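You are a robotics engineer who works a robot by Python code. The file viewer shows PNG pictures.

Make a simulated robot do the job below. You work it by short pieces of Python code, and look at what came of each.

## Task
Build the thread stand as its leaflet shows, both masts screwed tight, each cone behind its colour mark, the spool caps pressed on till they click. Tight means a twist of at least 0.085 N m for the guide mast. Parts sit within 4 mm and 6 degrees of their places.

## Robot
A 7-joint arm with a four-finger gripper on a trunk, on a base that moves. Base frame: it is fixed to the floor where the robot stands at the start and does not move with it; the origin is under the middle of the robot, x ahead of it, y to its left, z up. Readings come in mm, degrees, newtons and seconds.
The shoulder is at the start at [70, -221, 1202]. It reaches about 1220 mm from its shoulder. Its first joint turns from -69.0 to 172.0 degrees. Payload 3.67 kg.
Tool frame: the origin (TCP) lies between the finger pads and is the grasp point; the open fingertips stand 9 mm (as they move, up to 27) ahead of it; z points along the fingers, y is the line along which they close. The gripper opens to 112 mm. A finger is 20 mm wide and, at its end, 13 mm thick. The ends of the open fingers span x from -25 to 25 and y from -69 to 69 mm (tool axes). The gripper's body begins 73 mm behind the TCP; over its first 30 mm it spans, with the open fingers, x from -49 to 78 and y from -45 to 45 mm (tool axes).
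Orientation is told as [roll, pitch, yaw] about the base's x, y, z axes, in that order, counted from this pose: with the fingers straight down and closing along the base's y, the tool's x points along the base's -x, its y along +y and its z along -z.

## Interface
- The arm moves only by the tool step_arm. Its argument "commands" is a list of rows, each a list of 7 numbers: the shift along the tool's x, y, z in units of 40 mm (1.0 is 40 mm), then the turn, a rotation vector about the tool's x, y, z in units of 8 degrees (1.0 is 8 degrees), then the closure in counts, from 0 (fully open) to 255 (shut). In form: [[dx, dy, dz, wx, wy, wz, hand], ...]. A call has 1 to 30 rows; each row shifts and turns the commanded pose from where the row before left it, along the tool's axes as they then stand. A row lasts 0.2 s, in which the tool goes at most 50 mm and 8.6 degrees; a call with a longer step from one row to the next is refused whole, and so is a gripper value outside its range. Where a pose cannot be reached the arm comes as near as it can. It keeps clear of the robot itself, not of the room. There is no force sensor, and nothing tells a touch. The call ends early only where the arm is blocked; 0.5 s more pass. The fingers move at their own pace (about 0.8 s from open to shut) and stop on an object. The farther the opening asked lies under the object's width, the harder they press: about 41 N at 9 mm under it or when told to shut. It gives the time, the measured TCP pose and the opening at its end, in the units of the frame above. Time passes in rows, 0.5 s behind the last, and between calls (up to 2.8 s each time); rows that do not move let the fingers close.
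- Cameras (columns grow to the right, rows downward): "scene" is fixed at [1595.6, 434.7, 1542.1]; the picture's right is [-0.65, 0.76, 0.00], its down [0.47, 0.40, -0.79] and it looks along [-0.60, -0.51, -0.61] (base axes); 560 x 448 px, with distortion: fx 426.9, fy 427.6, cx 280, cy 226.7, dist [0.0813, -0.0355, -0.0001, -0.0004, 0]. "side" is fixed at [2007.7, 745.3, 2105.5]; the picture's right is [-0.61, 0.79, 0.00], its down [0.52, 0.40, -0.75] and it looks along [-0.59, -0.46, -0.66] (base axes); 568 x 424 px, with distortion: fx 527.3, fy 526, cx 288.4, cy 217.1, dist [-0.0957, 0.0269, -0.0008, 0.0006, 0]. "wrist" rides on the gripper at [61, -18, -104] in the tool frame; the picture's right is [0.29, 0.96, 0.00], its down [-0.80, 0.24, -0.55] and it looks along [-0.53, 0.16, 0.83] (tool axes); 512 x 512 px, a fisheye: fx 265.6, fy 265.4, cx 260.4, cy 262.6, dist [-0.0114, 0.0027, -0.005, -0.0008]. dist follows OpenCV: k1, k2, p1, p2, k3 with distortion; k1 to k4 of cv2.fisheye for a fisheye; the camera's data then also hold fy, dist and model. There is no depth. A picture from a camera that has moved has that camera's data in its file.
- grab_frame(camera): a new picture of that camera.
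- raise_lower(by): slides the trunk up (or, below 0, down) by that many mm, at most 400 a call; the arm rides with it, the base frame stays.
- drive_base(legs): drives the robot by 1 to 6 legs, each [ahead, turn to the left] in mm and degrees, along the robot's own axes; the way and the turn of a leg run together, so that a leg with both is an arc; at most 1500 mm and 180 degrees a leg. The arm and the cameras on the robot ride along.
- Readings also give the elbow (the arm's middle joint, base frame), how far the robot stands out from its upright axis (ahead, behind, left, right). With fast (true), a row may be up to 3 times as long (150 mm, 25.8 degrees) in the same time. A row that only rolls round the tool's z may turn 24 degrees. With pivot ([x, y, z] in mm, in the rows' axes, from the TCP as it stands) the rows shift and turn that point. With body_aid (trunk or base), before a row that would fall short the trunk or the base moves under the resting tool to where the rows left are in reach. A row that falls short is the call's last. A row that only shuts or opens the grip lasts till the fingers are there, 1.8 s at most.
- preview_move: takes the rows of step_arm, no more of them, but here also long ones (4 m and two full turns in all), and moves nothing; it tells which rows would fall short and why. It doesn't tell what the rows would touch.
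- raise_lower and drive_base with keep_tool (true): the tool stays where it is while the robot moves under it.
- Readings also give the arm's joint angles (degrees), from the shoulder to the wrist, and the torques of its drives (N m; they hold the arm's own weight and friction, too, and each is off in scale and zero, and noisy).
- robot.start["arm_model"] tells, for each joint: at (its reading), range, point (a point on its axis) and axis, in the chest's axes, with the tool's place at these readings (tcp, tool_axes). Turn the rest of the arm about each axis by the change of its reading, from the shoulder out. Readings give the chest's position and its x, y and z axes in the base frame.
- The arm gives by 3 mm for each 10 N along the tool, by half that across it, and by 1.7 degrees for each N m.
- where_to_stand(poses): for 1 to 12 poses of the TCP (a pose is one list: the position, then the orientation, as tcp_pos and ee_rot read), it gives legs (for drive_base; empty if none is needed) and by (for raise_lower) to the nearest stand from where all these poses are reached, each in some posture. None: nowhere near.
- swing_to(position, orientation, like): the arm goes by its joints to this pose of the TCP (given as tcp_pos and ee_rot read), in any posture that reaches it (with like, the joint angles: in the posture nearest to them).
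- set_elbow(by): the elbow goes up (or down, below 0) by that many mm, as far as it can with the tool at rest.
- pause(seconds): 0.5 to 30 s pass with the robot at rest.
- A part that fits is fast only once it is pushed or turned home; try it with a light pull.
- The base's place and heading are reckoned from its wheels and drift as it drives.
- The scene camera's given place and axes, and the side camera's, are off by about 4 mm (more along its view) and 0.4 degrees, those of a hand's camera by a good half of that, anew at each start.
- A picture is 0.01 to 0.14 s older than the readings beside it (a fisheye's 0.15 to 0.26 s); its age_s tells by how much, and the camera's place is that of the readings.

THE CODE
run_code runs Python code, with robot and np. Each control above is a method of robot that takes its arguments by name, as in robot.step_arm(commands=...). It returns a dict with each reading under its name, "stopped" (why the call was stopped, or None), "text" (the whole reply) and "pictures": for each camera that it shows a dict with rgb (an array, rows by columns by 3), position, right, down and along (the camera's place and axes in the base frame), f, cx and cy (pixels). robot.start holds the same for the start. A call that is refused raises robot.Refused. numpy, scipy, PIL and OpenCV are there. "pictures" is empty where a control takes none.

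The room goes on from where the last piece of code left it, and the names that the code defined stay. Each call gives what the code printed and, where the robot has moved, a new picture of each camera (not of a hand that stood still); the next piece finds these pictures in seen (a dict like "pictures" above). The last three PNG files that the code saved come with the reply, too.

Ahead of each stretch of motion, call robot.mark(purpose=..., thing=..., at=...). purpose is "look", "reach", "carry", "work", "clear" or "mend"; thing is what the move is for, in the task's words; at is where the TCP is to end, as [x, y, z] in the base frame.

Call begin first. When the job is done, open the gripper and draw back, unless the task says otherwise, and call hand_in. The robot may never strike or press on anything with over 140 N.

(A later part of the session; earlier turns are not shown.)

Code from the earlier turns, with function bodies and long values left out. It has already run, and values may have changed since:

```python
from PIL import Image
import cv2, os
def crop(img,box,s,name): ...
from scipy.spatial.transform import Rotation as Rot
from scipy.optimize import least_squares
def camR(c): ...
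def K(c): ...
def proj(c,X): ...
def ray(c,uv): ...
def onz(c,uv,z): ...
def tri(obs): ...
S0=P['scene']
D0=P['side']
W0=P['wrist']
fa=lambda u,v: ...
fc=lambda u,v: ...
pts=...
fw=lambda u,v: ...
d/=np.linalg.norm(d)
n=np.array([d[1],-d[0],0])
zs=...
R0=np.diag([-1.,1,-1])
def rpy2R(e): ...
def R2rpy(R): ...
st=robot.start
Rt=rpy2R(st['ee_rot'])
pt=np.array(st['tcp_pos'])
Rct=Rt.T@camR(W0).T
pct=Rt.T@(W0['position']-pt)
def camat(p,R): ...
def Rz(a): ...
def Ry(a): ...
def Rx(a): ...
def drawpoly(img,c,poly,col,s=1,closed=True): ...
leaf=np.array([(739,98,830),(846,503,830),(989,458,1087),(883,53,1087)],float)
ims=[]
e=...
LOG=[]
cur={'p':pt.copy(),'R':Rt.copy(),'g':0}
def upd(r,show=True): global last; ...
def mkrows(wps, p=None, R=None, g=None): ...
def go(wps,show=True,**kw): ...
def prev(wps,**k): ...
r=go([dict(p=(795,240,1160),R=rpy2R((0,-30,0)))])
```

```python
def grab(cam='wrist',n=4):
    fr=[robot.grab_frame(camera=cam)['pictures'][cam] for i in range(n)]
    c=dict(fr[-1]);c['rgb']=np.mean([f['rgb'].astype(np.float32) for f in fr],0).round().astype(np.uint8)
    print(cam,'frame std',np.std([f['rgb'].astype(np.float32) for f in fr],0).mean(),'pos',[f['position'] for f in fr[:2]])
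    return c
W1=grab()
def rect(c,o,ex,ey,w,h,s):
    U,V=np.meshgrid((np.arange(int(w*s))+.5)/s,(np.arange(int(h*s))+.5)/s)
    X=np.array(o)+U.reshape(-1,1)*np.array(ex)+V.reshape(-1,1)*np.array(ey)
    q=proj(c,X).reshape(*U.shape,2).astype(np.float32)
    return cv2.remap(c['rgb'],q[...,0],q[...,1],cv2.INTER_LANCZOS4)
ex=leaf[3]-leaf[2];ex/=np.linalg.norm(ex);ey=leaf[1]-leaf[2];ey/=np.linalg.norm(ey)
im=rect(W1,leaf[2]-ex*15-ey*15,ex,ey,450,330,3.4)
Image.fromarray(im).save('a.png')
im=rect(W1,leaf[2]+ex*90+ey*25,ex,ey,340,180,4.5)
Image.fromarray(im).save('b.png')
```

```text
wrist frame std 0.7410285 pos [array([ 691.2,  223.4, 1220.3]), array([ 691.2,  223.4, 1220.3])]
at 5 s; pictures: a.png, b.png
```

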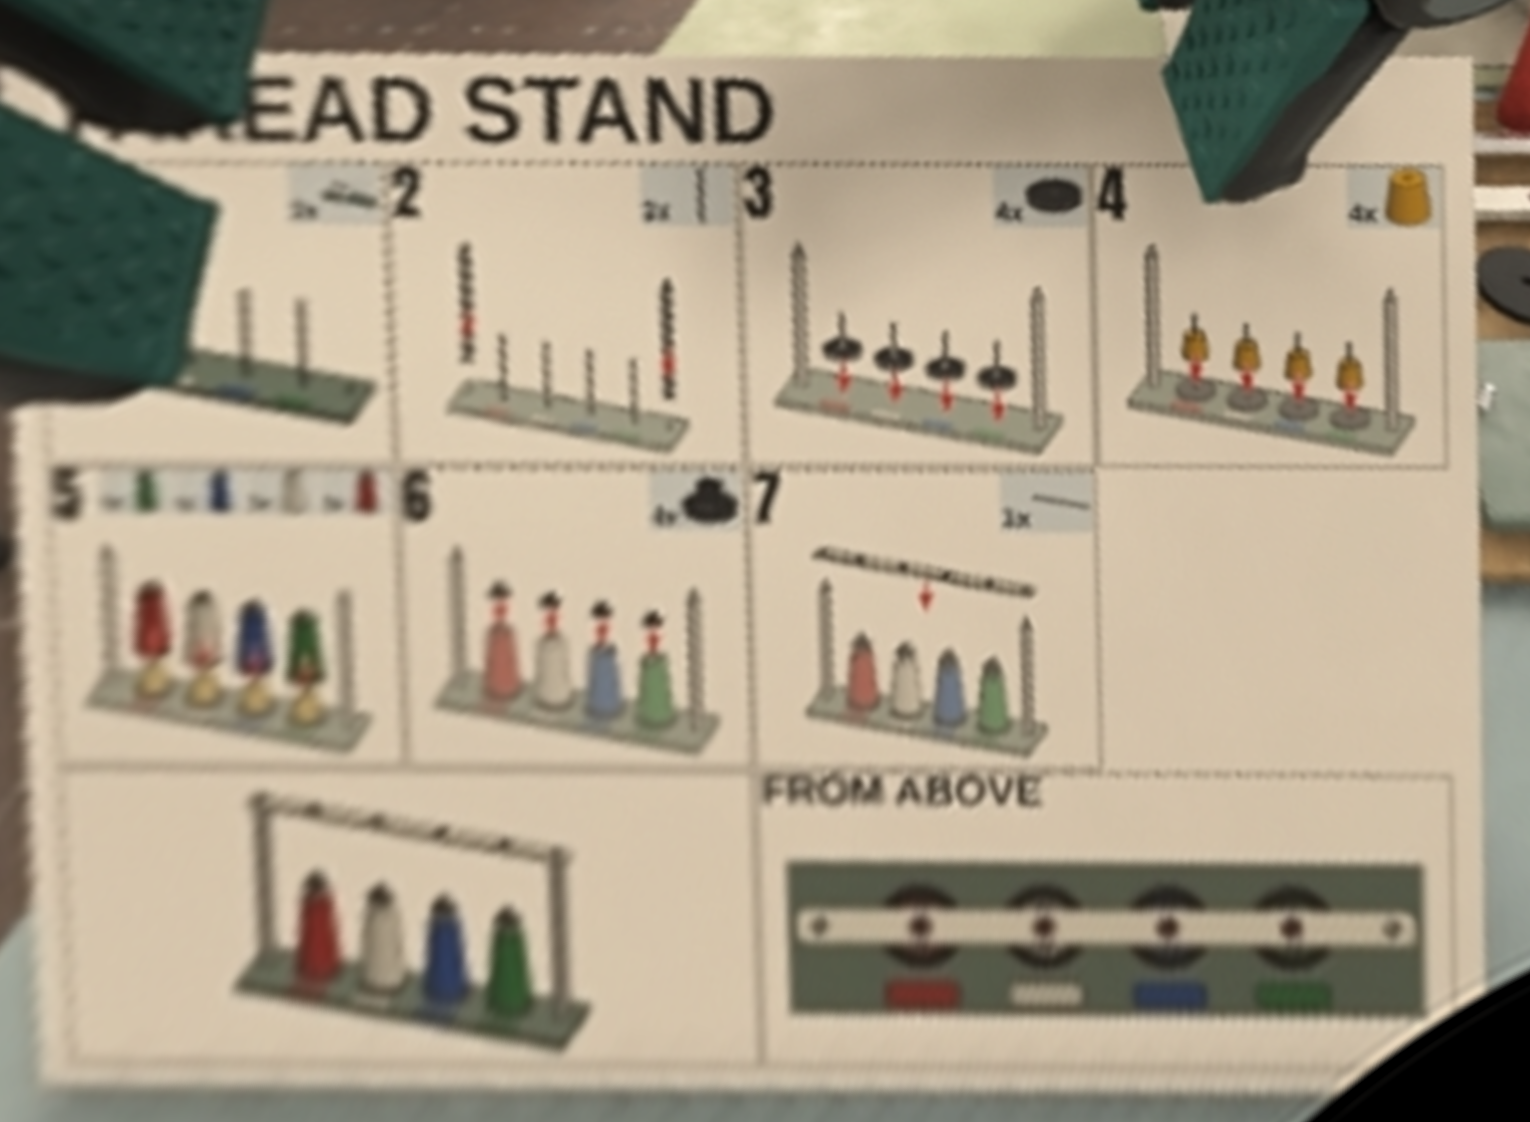

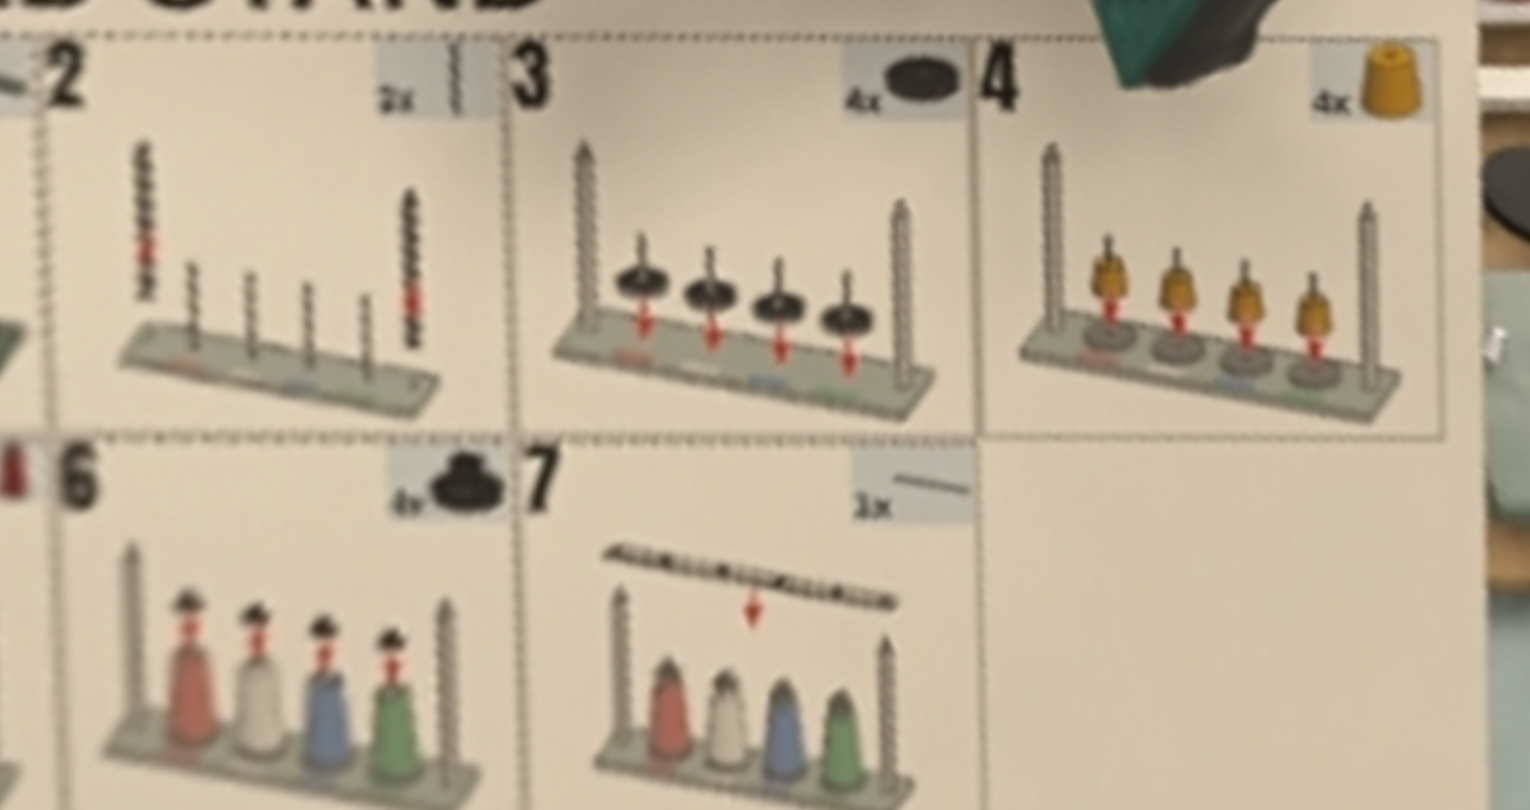

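```python
AM=robot.start['arm_model']
q0=np.array(AM['at']);AX=np.array(AM['axis']);AX/=np.linalg.norm(AX,axis=1)[:,None];PT=np.array(AM['point']);RNG=np.array(AM['range'])
def fk(q,chest=None,full=False):
    chest=np.array(last['chest position']) if chest is None else chest
    R=np.eye(3);t=np.zeros(3);ax=[];ps=[]
    for i in range(7):
        ax.append(R@AX[i]);ps.append(R@PT[i]+t+chest)
        Ri=Rot.from_rotvec(AX[i]*np.radians(q[i]-q0[i])).as_matrix()
        t=t+R@(PT[i]-Ri@PT[i]);R=R@Ri
    p=R@np.array(AM['tcp'])+t+chest;Rr=R@np.array(AM['tool_axes']).T
    return (p,Rr,np.array(ax),np.array(ps)) if full else (p,Rr)
def ik(p,R,q,it=30):
    q=np.array(q,float)
    for k in range(it):
        pp,Rr,ax,ps=fk(q,full=True)
        e=np.r_[(np.array(p)-pp)/300,Rot.from_matrix(R@Rr.T).as_rotvec()]
        if np.linalg.norm(e)<1e-4:break
        J=np.vstack([np.cross(ax,pp-ps).T/300,ax.T])
        dq=J.T@np.linalg.solve(J@J.T+1e-4*np.eye(6),e)
        q+=np.degrees(dq)*min(1,0.3/np.abs(dq).max())
    return q
def ikpath(wps,q=None,p=None,R=None):
    q=np.array(last['joint angles'] if q is None else q);p=np.array(cur['p'] if p is None else p,float);R=cur['R'] if R is None else R
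    for w in wps:
        p1=np.array(w.get('p',p),float);R1=w.get('R',R);rv=Rot.from_matrix(R.T@R1).as_rotvec()
        for s in np.linspace(0,1,15)[1:]: q=ik(p+(p1-p)*s,R@Rot.from_rotvec(rv*s).as_matrix(),q)
        p,R=p1,R1;print(p,R2rpy(R),'q',q,'margin',np.minimum(q-RNG[:,0],RNG[:,1]-q).min().round(0))
    return q
print(fk(last['joint angles'])[0],last['tcp_pos'])
rough={}
for k,z in zs.items(): rough[k]=onz(S0,fa(*pts[k][0]),z)*.6+.4*onz(D0,fc(*pts[k][1]),z)
mask=W0['rgb'].copy()
def simview(p,R):
    im=(W0['rgb']*.6).astype(np.uint8);c=camat(p,R)
    for k,X in rough.items():
        q=proj(c,X)[0];cv2.circle(im,tuple(int(x) for x in q),2,(255,255,0),-1);cv2.putText(im,k[:6],tuple(int(x) for x in q),0,.3,(255,255,255))
        if 'pin' in k: drawpoly(im,c,[X,X+[0,0,115]],(0,255,255),closed=False)
    drawpoly(im,c,[rough['mast1a'],rough['mast1b']],(255,0,0));drawpoly(im,c,[rough['mast2b'],rough['mast2b']+rough['mast1a']-rough['mast1b']],(255,0,0))
    return im
V=[((950,-90,1110),(0,-10,-25)),((980,-230,1050),(0,-5,-55)),((1000,-380,1040),(0,-10,-85)),((1050,-440,1010),(0,0,-104))]
ims=[simview(p,rpy2R(e)) for p,e in V]
Image.fromarray(np.vstack([np.hstack(ims[:2]),np.hstack(ims[2:])])).save('a.png')
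ikpath([dict(p=p,R=rpy2R(e)) for p,e in V])
```

```text
[ 796.7  239.4 1159.6] [795.1, 239.7, 1160.6]
[ 950.  -90. 1110.] [ -0. -10. -25.] q [136.9  28.   47.  113.7 -66.8 -62.6  91.4] margin 30.0
[ 980. -230. 1050.] [ -0.  -5. -55.] q [135.7  36.3  36.3 110.  -65.6 -61.9 106. ] margin 34.0
[1000. -380. 1040.] [  0. -10. -85.] q [139.2  40.7  25.2 104.4 -67.3 -64.4 123.1] margin 31.0
[1050. -440. 1010.] [   0.    0. -104.] q [133.   45.2  26.3  92.5 -58.7 -62.6 126.7] margin 37.0
at 5 s; pictures: a.png
```

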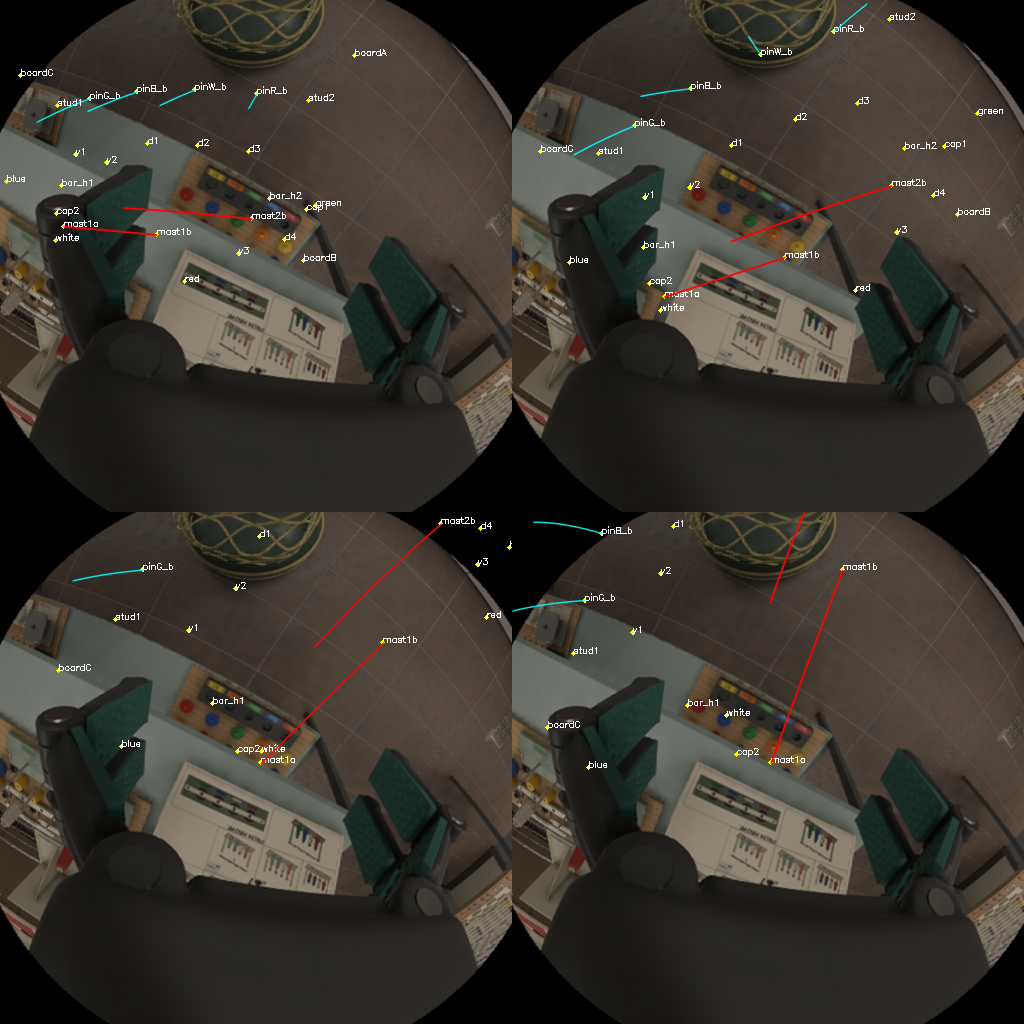

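```python
VIEWS={}
def snap(name,n=3):
    fr=[robot.grab_frame(camera='wrist')['pictures']['wrist'] for i in range(n)]
    c=dict(fr[-1]);c['rgb']=np.mean([f['rgb'].astype(np.float32) for f in fr],0).round().astype(np.uint8)
    c['tp']=cur['mp'].copy();c['tR']=cur['mR'].copy();c['open']=last['opening'];c['cp']=cur['p'].copy();c['cR']=cur['R'].copy()
    VIEWS[name]=c
    print(name,'cam in tool',c['tR'].T@(c['position']-c['tp']),np.degrees(Rot.from_matrix((c['tR']@Rct).T@camR(c).T).as_rotvec()).round(2).tolist())
    return c
robot.mark(purpose='reach',thing='guide mast',at=[950,-90,1095])
go([dict(p=(870,10,1155),R=rpy2R((0,-15,-16))),dict(p=(950,-90,1095),R=rpy2R((0,-8,-25)))])
A=snap('A');crop(A['rgb'],(0,0,512,380),3,'a.png')
```

```text
t 8.2 tcp [951.8, -90.7, 1092.6] rot [0.1, -8.1, -24.8] open 111.9 stop None 
  q [134.6, 28.6, 47.5, 113.1, -66.8, -62.6, 90.7] tau [37.42, -5.06, 15.27, -8.47, -0.17, -0.01, -0.01] chest [267.9, 0.1, 1201.7]
  err [ 1.8 -0.7 -2.4] [ 0.  -0.1  0.2] rows 10
A cam in tool [  60.3  -17.  -104.6] [0.18, -0.01, -0.26]
at 8 s; pictures: scene, wrist, side, a.png
```

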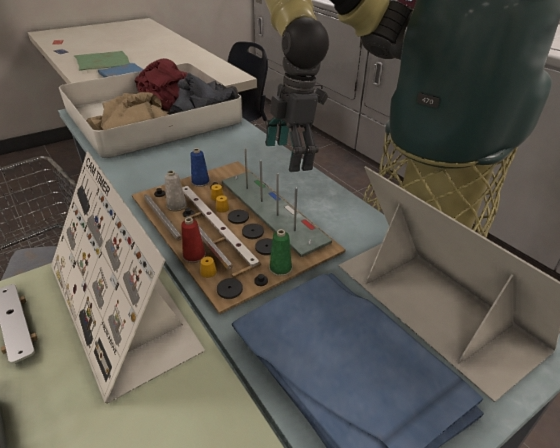

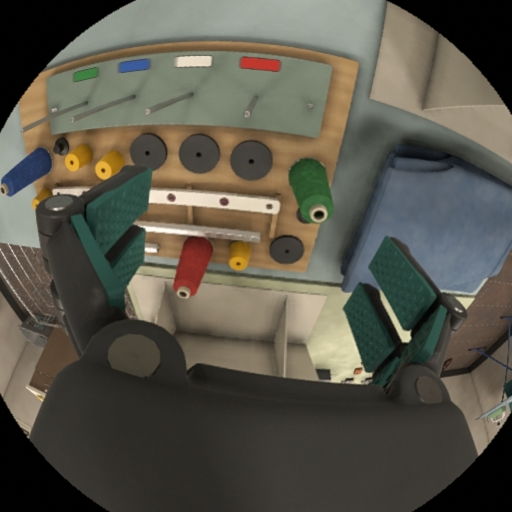

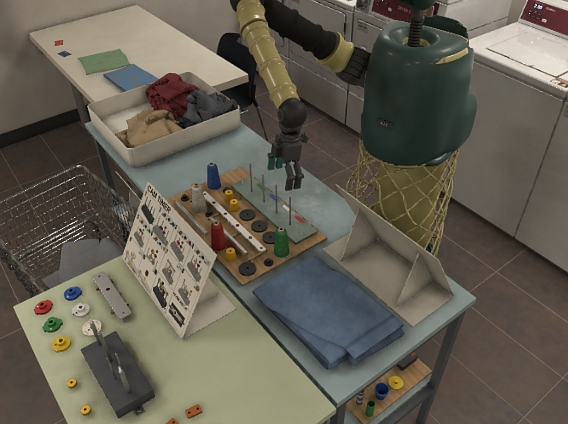

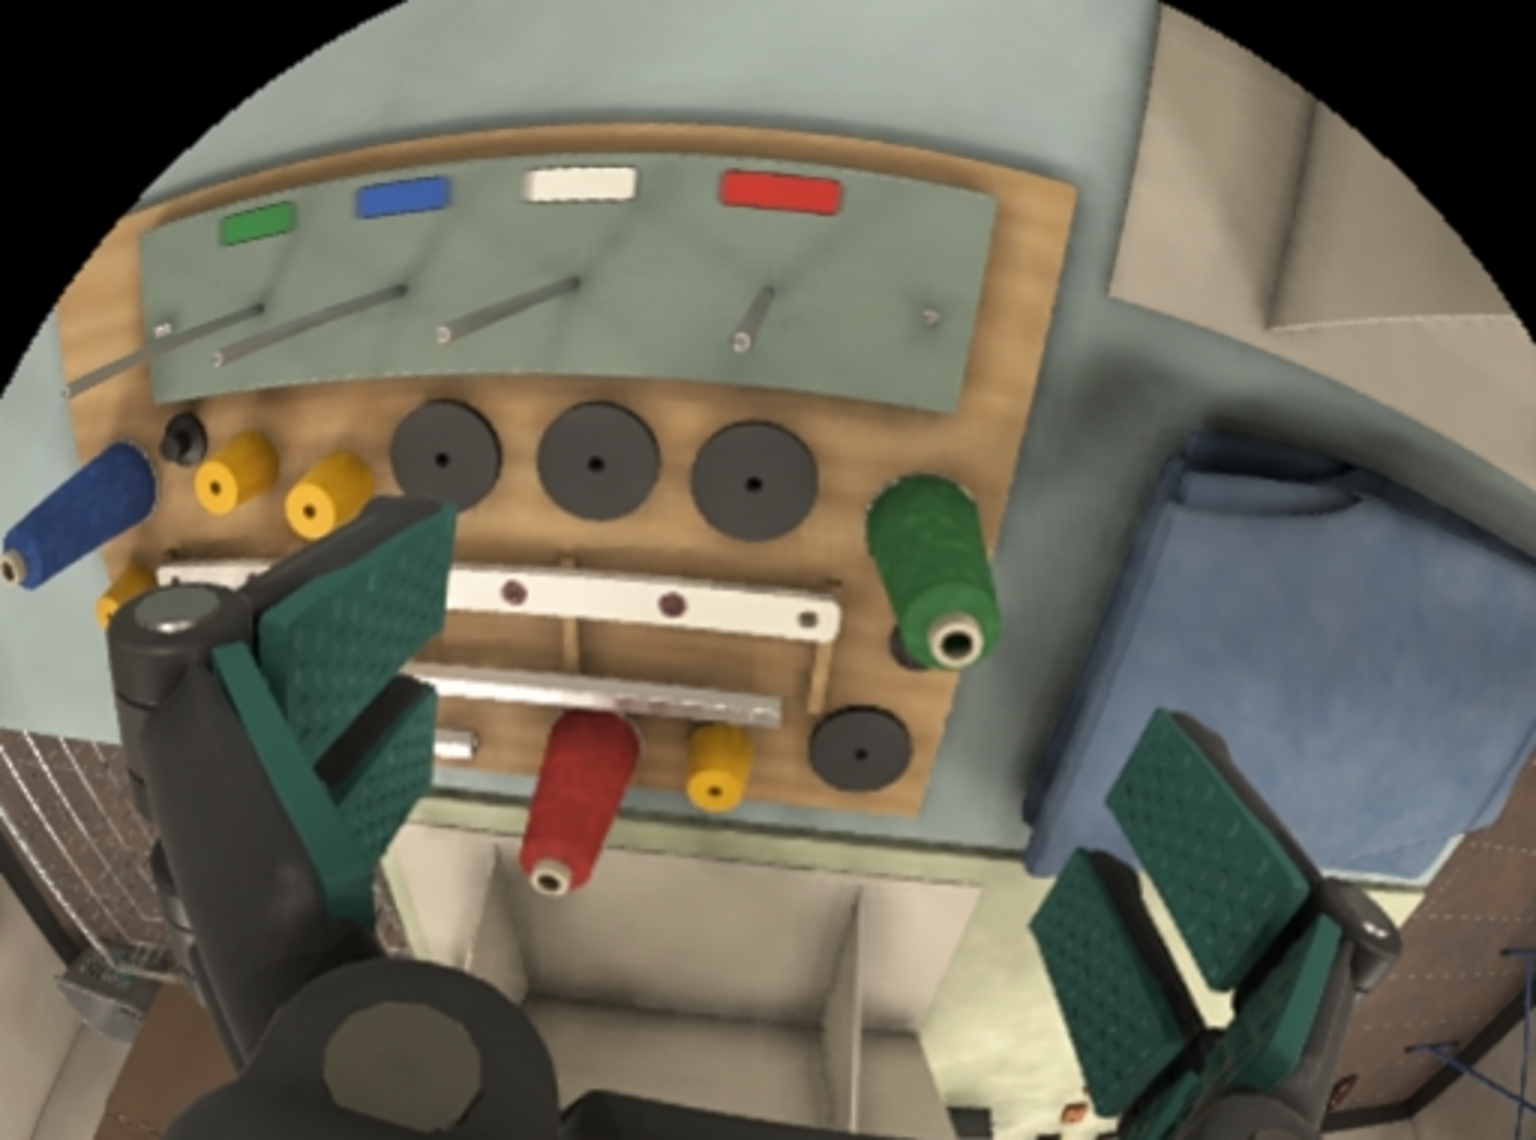

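```python
robot.mark(purpose='reach',thing='guide mast',at=[990,-215,1050])
go([dict(p=(990,-215,1050),R=rpy2R((0,-3,-57)))])
B=snap('B');crop(B['rgb'],(0,0,512,380),3,'a.png')
print(fk(last['joint angles'])[0])
```

```text
t 9.8 tcp [992.3, -215.4, 1051.5] rot [0.2, -2.9, -57.0] open 111.9 stop None 
  q [133.8, 35.7, 38.2, 107.5, -63.2, -62.5, 106.4] tau [38.8, -9.81, 15.94, -7.85, 0.0, -0.2, 0.05] chest [267.9, 0.2, 1202.1]
  err [ 2.3 -0.4  1.5] [ 0.2 -0.1  0. ] rows 5
B cam in tool [  59.6  -19.2 -101.8] [0.18, 0.08, -0.17]
[ 991.4 -216.2 1051.3]
at 10 s; pictures: scene, wrist, side, a.png
```

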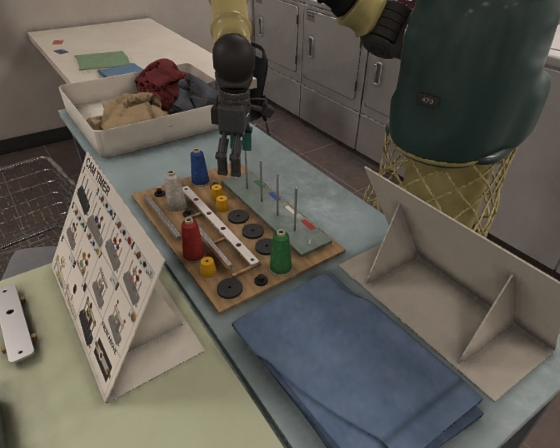

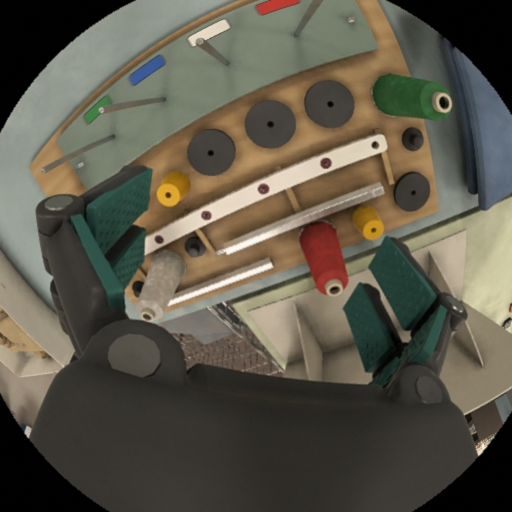

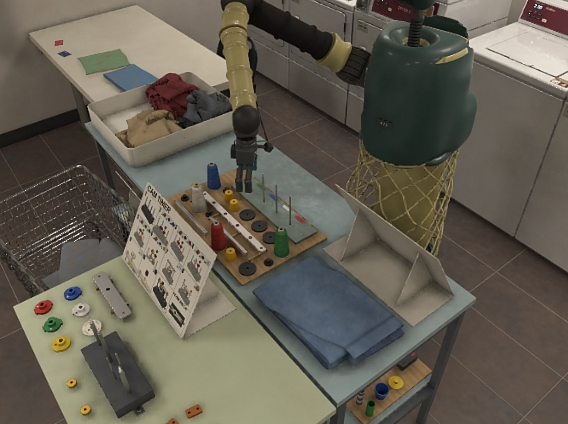

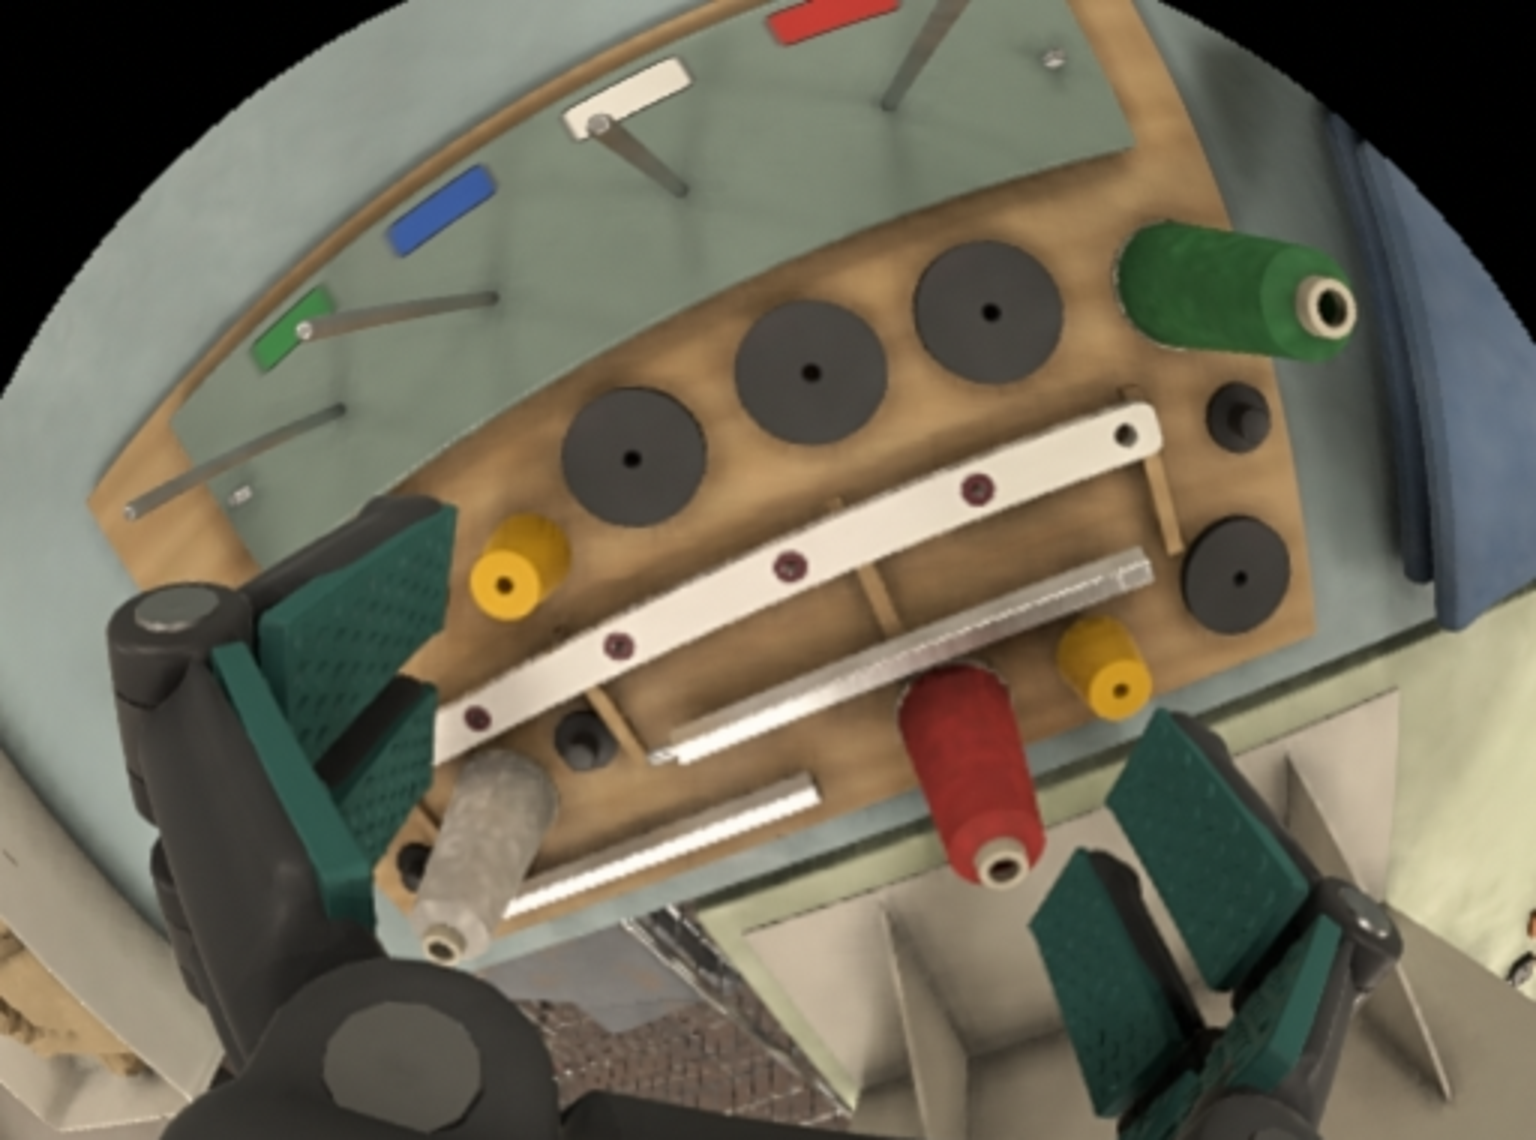

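```python
f3=lambda u,v:((u+.5)/3-.5,(v+.5)/3-.5)
OBS={'A':{'pG':(66,392),'pB':(217,359),'pW':(443,334),'pR':(741,342),'bG':(259,308),'bB':(402,290),'bW':(575,283),'bR':(769,291),'s1':(160,331),'s2':(929,318),
'd1':(442,459),'d2':(596,464),'d3':(754,484),'d4':(861,754),'y1':(215,487),'y2':(309,511),'y3':(715,791),'cGreen':(956,641),'cRed':(549,880),'cBlue':(10,569),
'e3':(514,592),'e4':(672,604),'h2':(808,619),'mG':(258,224),'mB':(403,197),'mW':(581,184),'mR':(781,192),'m2b':(779,709),'m1b':(477,742),'boardB':(918,815),'baseB':(956,412),'baseA':(996,199),'baseD':(140,237),'baseC':(157,403),'boardA':(1076,187)},
'B':{'pG':(129,513),'pB':(304,330),'pW':(598,124),'bG':(341,409),'bB':(493,298),'bW':(682,190),'bR':(889,105),'s1':(234,498),'s2':(1054,58),
'd1':(632,458),'d2':(811,372),'d3':(991,312),'d4':(1240,578),'y2':(505,584),'y3':(1121,690),'cGreen':(1328,307),'cRed':(1002,866),'cWhite':(441,945),
'e1':(477,718),'e2':(619,645),'e3':(790,566),'e4':(977,489),'h2':(1126,434),'mG':(292,329),'mB':(441,210),'mW':(627,98),'m2b':(1148,566),'m1b':(815,788),'boardB':(1313,630),'baseB':(1134,147),'baseD':(170,425),'boardC':(87,502)}}
OBS={v:{k:np.array(f3(*p)) for k,p in o.items()} for v,o in OBS.items()}
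XP={}
for k in OBS['A']:
    if k in OBS['B']:
        X,e=tri([(VIEWS[v],OBS[v][k]) for v in 'AB']);XP[k]=X;print(k,X,e)
```

```text
pG [ 846.  -332.1  981.3] [array([ 0.5, -0.1]), array([-0.6,  0.3])]
pB [ 866.6 -253.6  982. ] [array([0.5, 0.1]), array([-0.8,  0.1])]
pW [ 886.6 -176.5  980.7] [array([0.2, 0.1]), array([-0.3, -0. ])]
bG [ 845.8 -331.6  850.9] [array([0.7, 0.2]), array([-0.9,  0.1])]
bB [ 866.3 -254.2  850. ] [array([0.4, 0.2]), array([-0.5, -0. ])]
bW [ 886.6 -176.6  849.1] [array([0.1, 0.1]), array([-0.2, -0. ])]
bR [906.3 -98.7 845.9] [array([0.2, 0.2]), array([-0.3, -0.1])]
s1 [ 829.2 -394.7  858.7] [array([-0.2, -0. ]), array([ 0.3, -0.1])]
s2 [923.2 -36.2 853. ] [array([-0.1, -0.1]), array([0.2, 0.1])]
d1 [ 951.5 -261.4  846.2] [array([0.1, 0.1]), array([-0.2, -0. ])]
d2 [ 971.1 -187.9  845. ] [array([-0., -0.]), array([0.1, 0. ])]
d3 [ 993.3 -119.1  842.3] [array([-0.1, -0.1]), array([0.2, 0.1])]
d4 [1153.4  -85.   843.4] [array([-0.1, -0.3]), array([0.3, 0.3])]
y2 [ 950.6 -323.5  876.4] [array([0.4, 0.2]), array([-0.6, -0. ])]
y3 [1147.  -163.   872.5] [array([-0.1, -0.2]), array([0.2, 0.2])]
cGreen [1025.8  -43.8  942.1] [array([-0.1, -0.3]), array([0.3, 0.3])]
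cRed [1128.  -232.   948.6] [array([-0.2, -0.5]), array([0.5, 0.5])]
e3 [1024.1 -242.5  855.1] [array([-0., -0.]), array([0., 0.])]
e4 [1044.5 -166.2  853.1] [array([-0., -0.]), array([0., 0.])]
h2 [1060.9 -103.   852.6] [array([-0.1, -0.2]), array([0.2, 0.2])]
mG [ 803.5 -320.9  849.7] [array([0.2, 0. ]), array([-0.3,  0.1])]
mB [ 823.5 -243.3  848.9] [array([0.3, 0.1]), array([-0.4,  0. ])]
mW [ 843.6 -165.8  847.5] [array([0.1, 0.1]), array([-0.2, -0. ])]
m2b [1114.  -124.1  852.3] [array([0.3, 0.7]), array([-0.8, -0.6])]
m1b [1126.4 -312.1  833.8] [array([-0., -0.]), array([0., 0.])]
boardB [1216.1  -54.   829.2] [array([-0.2, -0.5]), array([0.4, 0.5])]
baseB [968.7 -26.2 839.7] [array([-0.1, -0.2]), array([0.3, 0.1])]
baseD [ 770.1 -402.2  845.9] [array([0.4, 0. ]), array([-0.4,  0.2])]
at 10 s; pictures: none, as the robot has not moved
```

```python
TH=-14.55
nv=Rz(TH)[:,0];dv=Rz(TH)[:,1]
def nd(X): return np.array(X)@Rz(TH)
def xy(n,d,z): return Rz(TH)@np.array([n,d,z],float)
for k in XP: print(k,nd(XP[k]),end='; ')
print()
print('m2 tip',nd(onz(B,[f3(680,748),f3(650,759),f3(1148,566)],843)),'white',nd(onz(B,f3(441,945),948)),'cap',nd(onz(B,f3(585,740),840)))
V=[((1030,-300,1030),(0,5,-88)),((1030,-320,1020),(0,10,-95)),((1050,-300,1020),(0,10,-80)),(xy(1109,-30,980),(0,35,-104.5))]
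ims=[simview(p,rpy2R(e)) for p,e in V]
Image.fromarray(np.vstack([np.hstack(ims[:2]),np.hstack(ims[2:])])).save('a.png')
ikpath([dict(p=V[0][0],R=rpy2R(V[0][1])),dict(p=xy(1109,-10,870),R=rpy2R((0,35,-104.5))),dict(p=xy(1109,-10,1020)),dict(p=xy(903,-175,1040),R=rpy2R((0,-55,20))),dict(R=rpy2R((0,-55,-60))),dict(p=xy(903,-175,1100),R=rpy2R((0,0,-14)))])
```

```text
pG [ 902.3 -108.9  981.3]; pB [902.5 -27.8 982. ]; pW [902.5  51.9 980.7]; bG [ 902.  -108.5  850.9]; bB [902.4 -28.4 850. ]; bW [902.5  51.8 849.1]; bR [902.  132.1 845.9]; s1 [ 901.8 -173.7  858.7]; s2 [902.7 196.9 853. ]; d1 [986.6 -14.  846.2]; d2 [987.1  62.1 845. ]; d3 [991.4 134.3 842.3]; d4 [1137.8  207.5  843.4]; y2 [1001.4  -74.3  876.4]; y3 [1151.2  130.4  872.5]; cGreen [1003.9  215.3  942.1]; cRed [1150.1   58.9  948.6]; e3 [1052.1   22.5  855.1]; e4 [1052.7  101.5  853.1]; h2 [1052.8  166.8  852.6]; mG [ 858.4 -108.7  849.7]; mB [858.2 -28.6 848.9]; mW [858.2  51.4 847.5]; m2b [1109.5  159.8  852.3]; m1b [1168.7  -19.1  833.8]; boardB [1190.7  253.3  829.2]; baseB [944.2 218.  839.7]; baseD [ 846.4 -195.9  845.9]; 
m2 tip [[1114.7  -63.8  843. ]
 [1113.9  -79.8  843. ]
 [1115.6  163.4  843. ]] white [1099.2 -156.8  948. ] cap [1092.4 -104.2  840. ]
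[1030. -300. 1030.] [  0.   5. -88.] q [132.1  41.3  33.8  99.7 -56.1 -60.6 121.6] margin 38.0
[1070.9 -288.3  870. ] [   0.    35.  -104.5] q [108.2  51.9  45.6  93.  -41.3 -38.8 112.8] margin 51.0
[1070.9 -288.3 1020. ] [   0.    35.  -104.5] q [121.2  53.4  45.4  95.6 -41.  -48.3 119.6] margin 48.0
[ 830.1 -396.2 1040. ] [  0. -55.  20.] q [ 150.3  113.1   35.5  141.4 -117.2  -55.2   20.2] margin 3.0
[ 830.1 -396.2 1040. ] [  0. -55. -60.] q [ 214.1  127.6  -31.3  141.1 -171.9 -136.2   83.3] margin -44.0
[ 830.1 -396.2 1100. ] [  0.   0. -14.] q [ 219.6  139.8   -1.2  123.9 -105.1 -148.    58.9] margin -50.0
at 10 s; pictures: a.png
```

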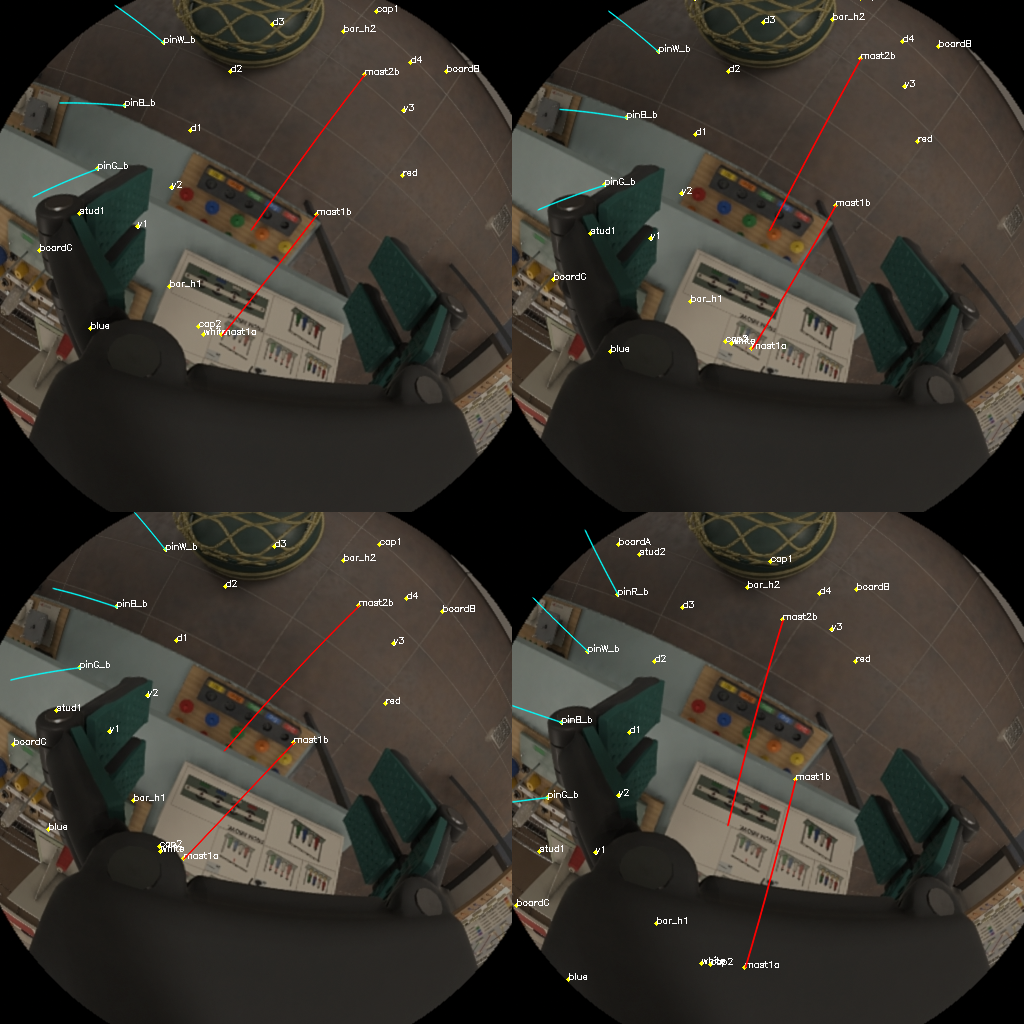

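```python
robot.mark(purpose='reach',thing='guide mast',at=[1035,-295,1020])
go([dict(p=(1035,-295,1020),R=rpy2R((0,6,-88)))])
C=snap('C');crop(C['rgb'],(0,0,512,380),3,'a.png')
print(fk(last['joint angles'])[0])
cT=camat((0,0,0),np.eye(3))
pp=[(x,y,9) for y in(-56,56) for x in (25,5,-5,-25)]
print((proj(cT,pp)+.5)*3-.5)
```

```text
t 11.9 tcp [1036.2, -294.5, 1020.2] rot [0.2, 6.1, -87.7] open 111.9 stop None 
  q [130.7, 41.1, 34.4, 98.9, -55.6, -59.5, 121.0] tau [40.22, -14.4, 16.22, -7.02, 0.24, 0.08, -0.1] chest [266.6, -0.5, 1203.0]
  err [1.2 0.5 0.2] [ 0.1 -0.2  0.3] rows 5
C cam in tool [  59.7  -17.7 -103.3] [0.09, 0.02, -0.01]
[1034.8 -295.2 1021.6]
[[ 459.1  502.6]
 [ 444.4  621.5]
 [ 439.4  675.9]
 [ 433.2  773.5]
 [1134.9  694.1]
 [1083.2  788.8]
 [1058.3  832.2]
 [1011.2  910.5]]
at 12 s; pictures: scene, wrist, side, a.png
```

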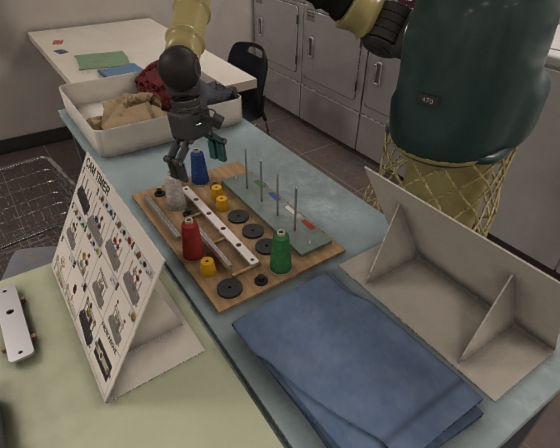

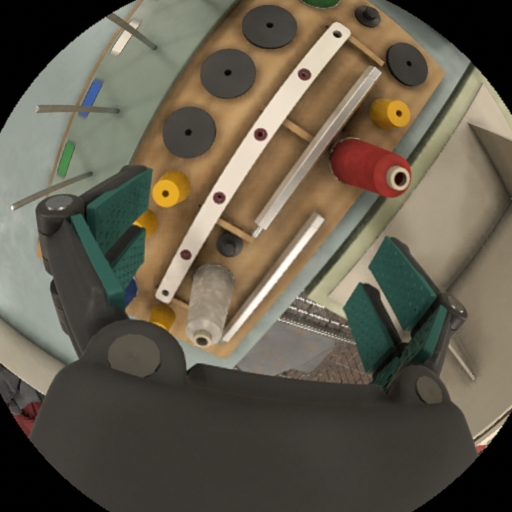

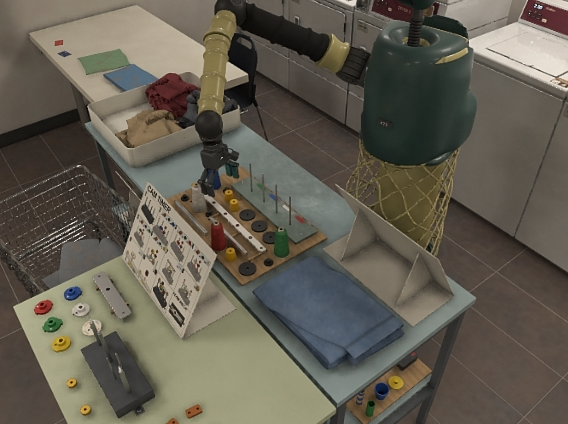

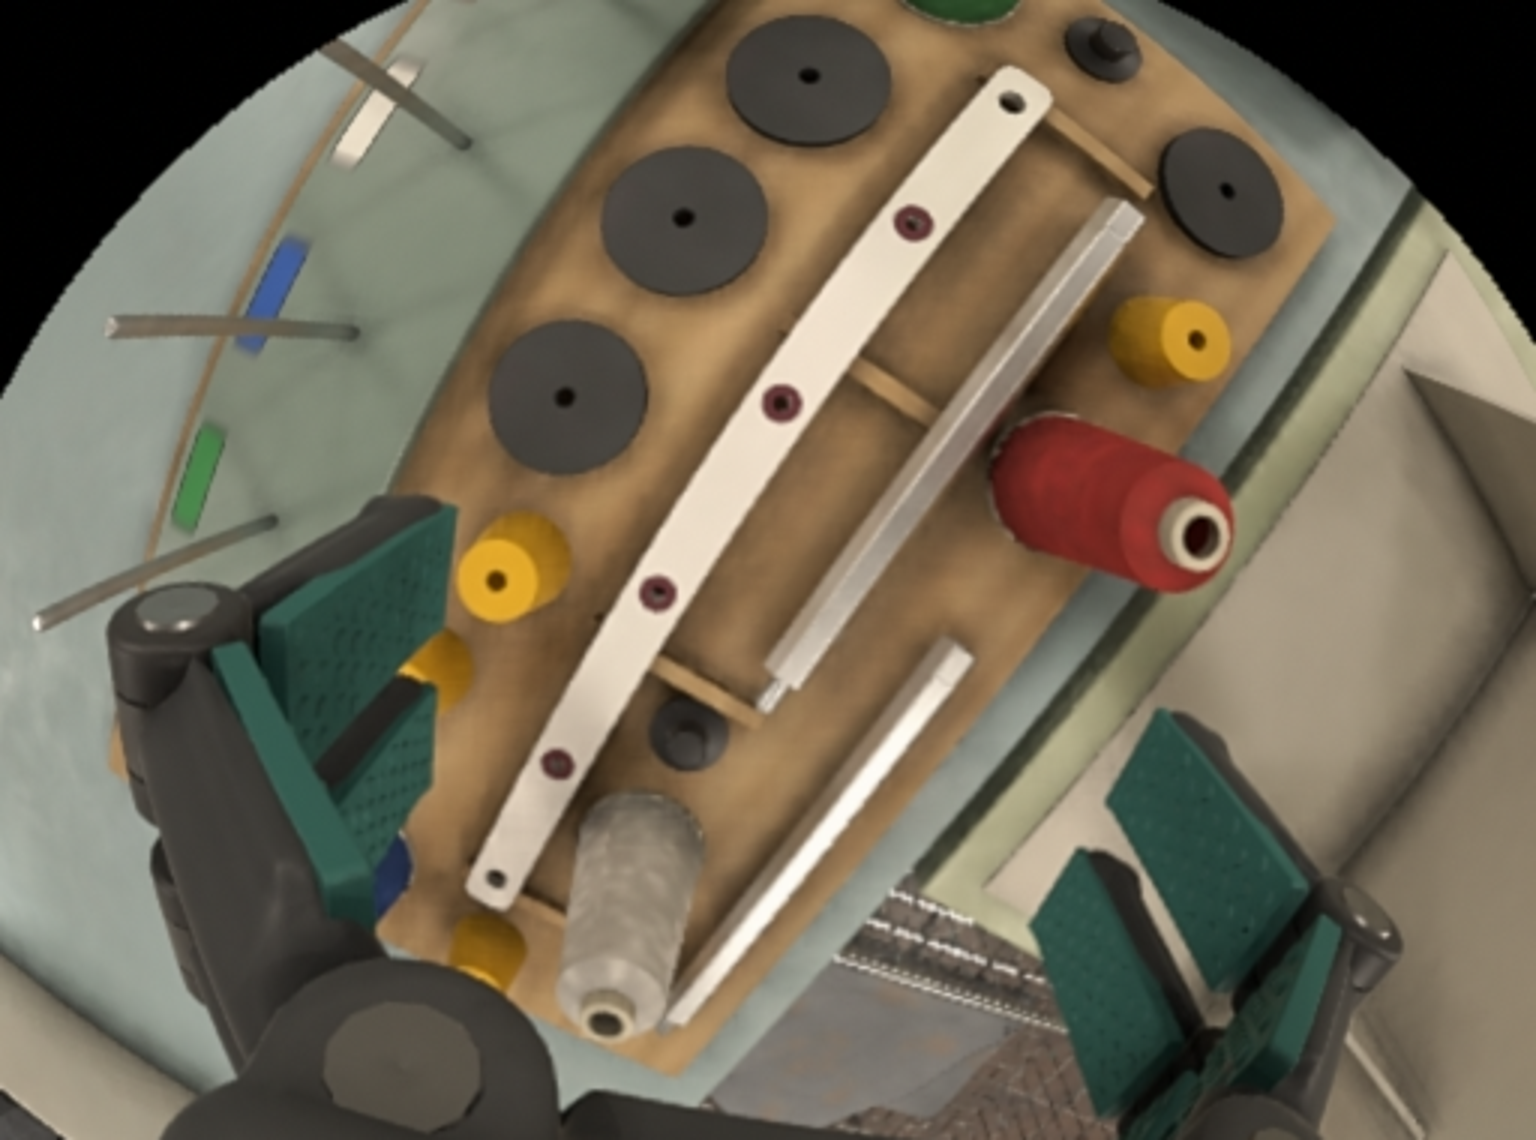

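```python
for v,c in VIEWS.items():
    Rc=camR(c).T; Rtool=Rc@Rct.T; p=c['position']-Rtool@np.array([61,-18,-104.])
    print(v,'fromcam-cmd',p-c['cp'],np.degrees(Rot.from_matrix(Rtool@c['cR'].T).as_rotvec()).round(2).tolist(),' tcp-cmd',c['tp']-c['cp'],np.degrees(Rot.from_matrix(c['tR']@c['cR'].T).as_rotvec()).round(2).tolist())
OBS['C']={k:np.array(f3(*p)) for k,p in {'pG':(38,624),'pB':(111,326),'bG':(273,521),'bB':(354,332),'bW':(466,143),
'd1':(565,397),'d2':(684,217),'d3':(809,75),'d4':(1227,190),'y2':(496,580),'y3':(1197,340),'cRed':(1196,535),'cWhite':(605,1020),
'e1':(557,764),'e2':(658,593),'e3':(781,403),'e4':(913,223),'h2':(1012,101),'h1':(496,878),'mG':(199,477),'mB':(273,294),'mW':(377,113),'boardB':(1335,220)}.items()}
from scipy.ndimage import map_coordinates, gaussian_filter
def samp(c,X,ch=None):
    key='_f%s'%str(ch)
    if key not in c:
        im=c['rgb'].astype(float); im=im.mean(2) if ch is None else im@np.array(ch,float)
        from scipy.ndimage import spline_filter
        c[key]=spline_filter(im,3)
    X=np.array(X,float);q=proj(c,X.reshape(-1,3))
    return map_coordinates(c[key],[q[:,1],q[:,0]],order=3,prefilter=False,mode='nearest').reshape(X.shape[:-1])
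def circfit(c,X,r0,sign=1,win=2.0,ch=None,axes=None,it=3,angs=None):
    # edge of a circle in a plane; sign=+1: brighter outward
    X=np.array(X,float);e1,e2=(np.array([1.,0,0]),np.array([0,1.,0])) if axes is None else axes
    a=np.linspace(0,2*np.pi,48,endpoint=False) if angs is None else np.radians(angs);U=np.cos(a)[:,None]*e1+np.sin(a)[:,None]*e2
    for k in range(it):
        rr=np.linspace(max(r0-win,0.2),r0+win,41);I=samp(c,X+U[:,None,:]*rr[None,:,None],ch)
        g=np.gradient(I,axis=1)*sign if sign else np.abs(np.gradient(I,axis=1))
        w=np.clip(g-0.6*g.max(1,keepdims=True),0,None);ok=w.sum(1)>0
        re=(w*rr).sum(1)/np.maximum(w.sum(1),1e-9);wt=np.sqrt(np.clip(g.max(1),0,None)/max(np.median(g.max(1)),1e-6)).clip(0,1)*ok
        s=least_squares(lambda p:(p[0]*np.cos(a)+p[1]*np.sin(a)+p[2]-re)*wt,[0,0,r0],loss='cauchy',f_scale=.2)
        X=X+s.x[0]*e1+s.x[1]*e2;r0=s.x[2]
    return X,r0,np.median(np.abs(s.fun))
FE={'d':(3.3,1,2),'y':(3.3,1,2),'e':(6,1,2),'h':(3.8,1,2),'c':(8.5,-1,2)}
ZG={'d':843,'y':875,'e':854,'h':854,'c':947}
def refine(v,k,z=None):
    c=VIEWS[v];r0,sg,win=FE[k[0]]
    ch=(0,0,1) if k[0]=='c' else None
    X,r,e=circfit(c,onz(c,OBS[v][k],z or ZG[k[0]]),r0,sg,win,ch)
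    q=proj(c,X)[0];print(v,k,'r %.2f e %.2f'%(r,e),(q-OBS[v][k]).round(2).tolist(),end=' | ')
    OBS[v][k]=q
for v in 'ABC':
    for k in OBS[v]:
        if k[0] in FE: refine(v,k)
    print()
```

```text
A fromcam-cmd [ 2.4 -0.1 -2. ] [-0.11, 0.08, 0.39]  tcp-cmd [ 1.8 -0.7 -2.4] [0.05, -0.13, 0.21]
B fromcam-cmd [ 2.  -2.  -0.8] [0.28, 0.05, 0.19]  tcp-cmd [ 2.3 -0.4  1.5] [0.19, -0.11, 0.01]
C fromcam-cmd [ 1.5 -0.6 -0.7] [0.2, -0.18, 0.3]  tcp-cmd [1.2 0.5 0.2] [0.11, -0.19, 0.28]
A d1 r 3.25 e 0.06 [-0.16, 0.12] | A d2 r 3.44 e 0.12 [-0.08, -0.0] | A d3 r 3.18 e 0.11 [-0.08, -0.07] | A d4 r 3.18 e 0.09 [-0.14, -0.06] | A y1 r 3.49 e 0.09 [-0.04, 0.2] | A y2 r 3.38 e 0.07 [0.01, 0.07] | A y3 r 3.17 e 0.08 [-0.1, -0.01] | A cGreen r 9.02 e 0.11 [0.22, 1.31] | A cRed r 9.41 e 0.25 [0.02, 0.6] | A cBlue r 8.90 e 0.17 [-0.42, 0.61] | A e3 r 6.58 e 0.18 [-0.08, 0.24] | A e4 r 6.62 e 0.14 [-0.04, 0.32] | A h2 r 4.38 e 0.19 [-0.08, 0.11] | 
B d1 r 3.33 e 0.07 [-0.05, 0.29] | B d2 r 3.35 e 0.04 [-0.06, 0.18] | B d3 r 3.34 e 0.07 [-0.07, 0.07] | B d4 r 3.38 e 0.11 [-0.02, 0.1] | B y2 r 3.46 e 0.08 [-0.29, 0.39] | B y3 r 3.44 e 0.07 [-0.25, 0.14] | B cGreen r 8.99 e 0.09 [1.4, 0.4] | B cRed r 9.09 e 0.10 [0.54, 1.3] | B cWhite r 8.80 e 0.11 [0.05, 1.71] | B e1 r 6.64 e 0.14 [0.04, 0.12] | B e2 r 6.60 e 0.13 [-0.15, 0.42] | B e3 r 6.60 e 0.09 [0.03, 0.21] | B e4 r 6.56 e 0.11 [0.17, 0.15] | B h2 r 4.68 e 0.11 [-0.08, 0.43] | 
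C d1 r 3.47 e 0.04 [-0.2, 0.03] | C d2 r 3.52 e 0.07 [-0.34, 0.15] | C d3 r 3.47 e 0.06 [-0.02, 0.09] | C d4 r 3.34 e 0.05 [-0.01, 0.14] | C y2 r 3.56 e 0.06 [-0.0, 0.21] | C y3 r 3.57 e 0.07 [-0.11, -0.04] | C cRed r 9.01 e 0.09 [1.6, 0.55] | C cWhite r 8.96 e 0.21 [0.24, 1.32] | C e1 r 6.69 e 0.08 [0.09, 0.12] | C e2 r 6.63 e 0.07 [-0.28, 0.11] | C e3 r 6.68 e 0.06 [0.07, 0.01] | C e4 r 6.70 e 0.05 [0.04, 0.0] | C h2 r 4.76 e 0.07 [-0.04, 0.33] | C h1 r 4.52 e 0.09 [-0.08, 0.16] |
at 12 s; pictures: none, as the robot has not moved
```

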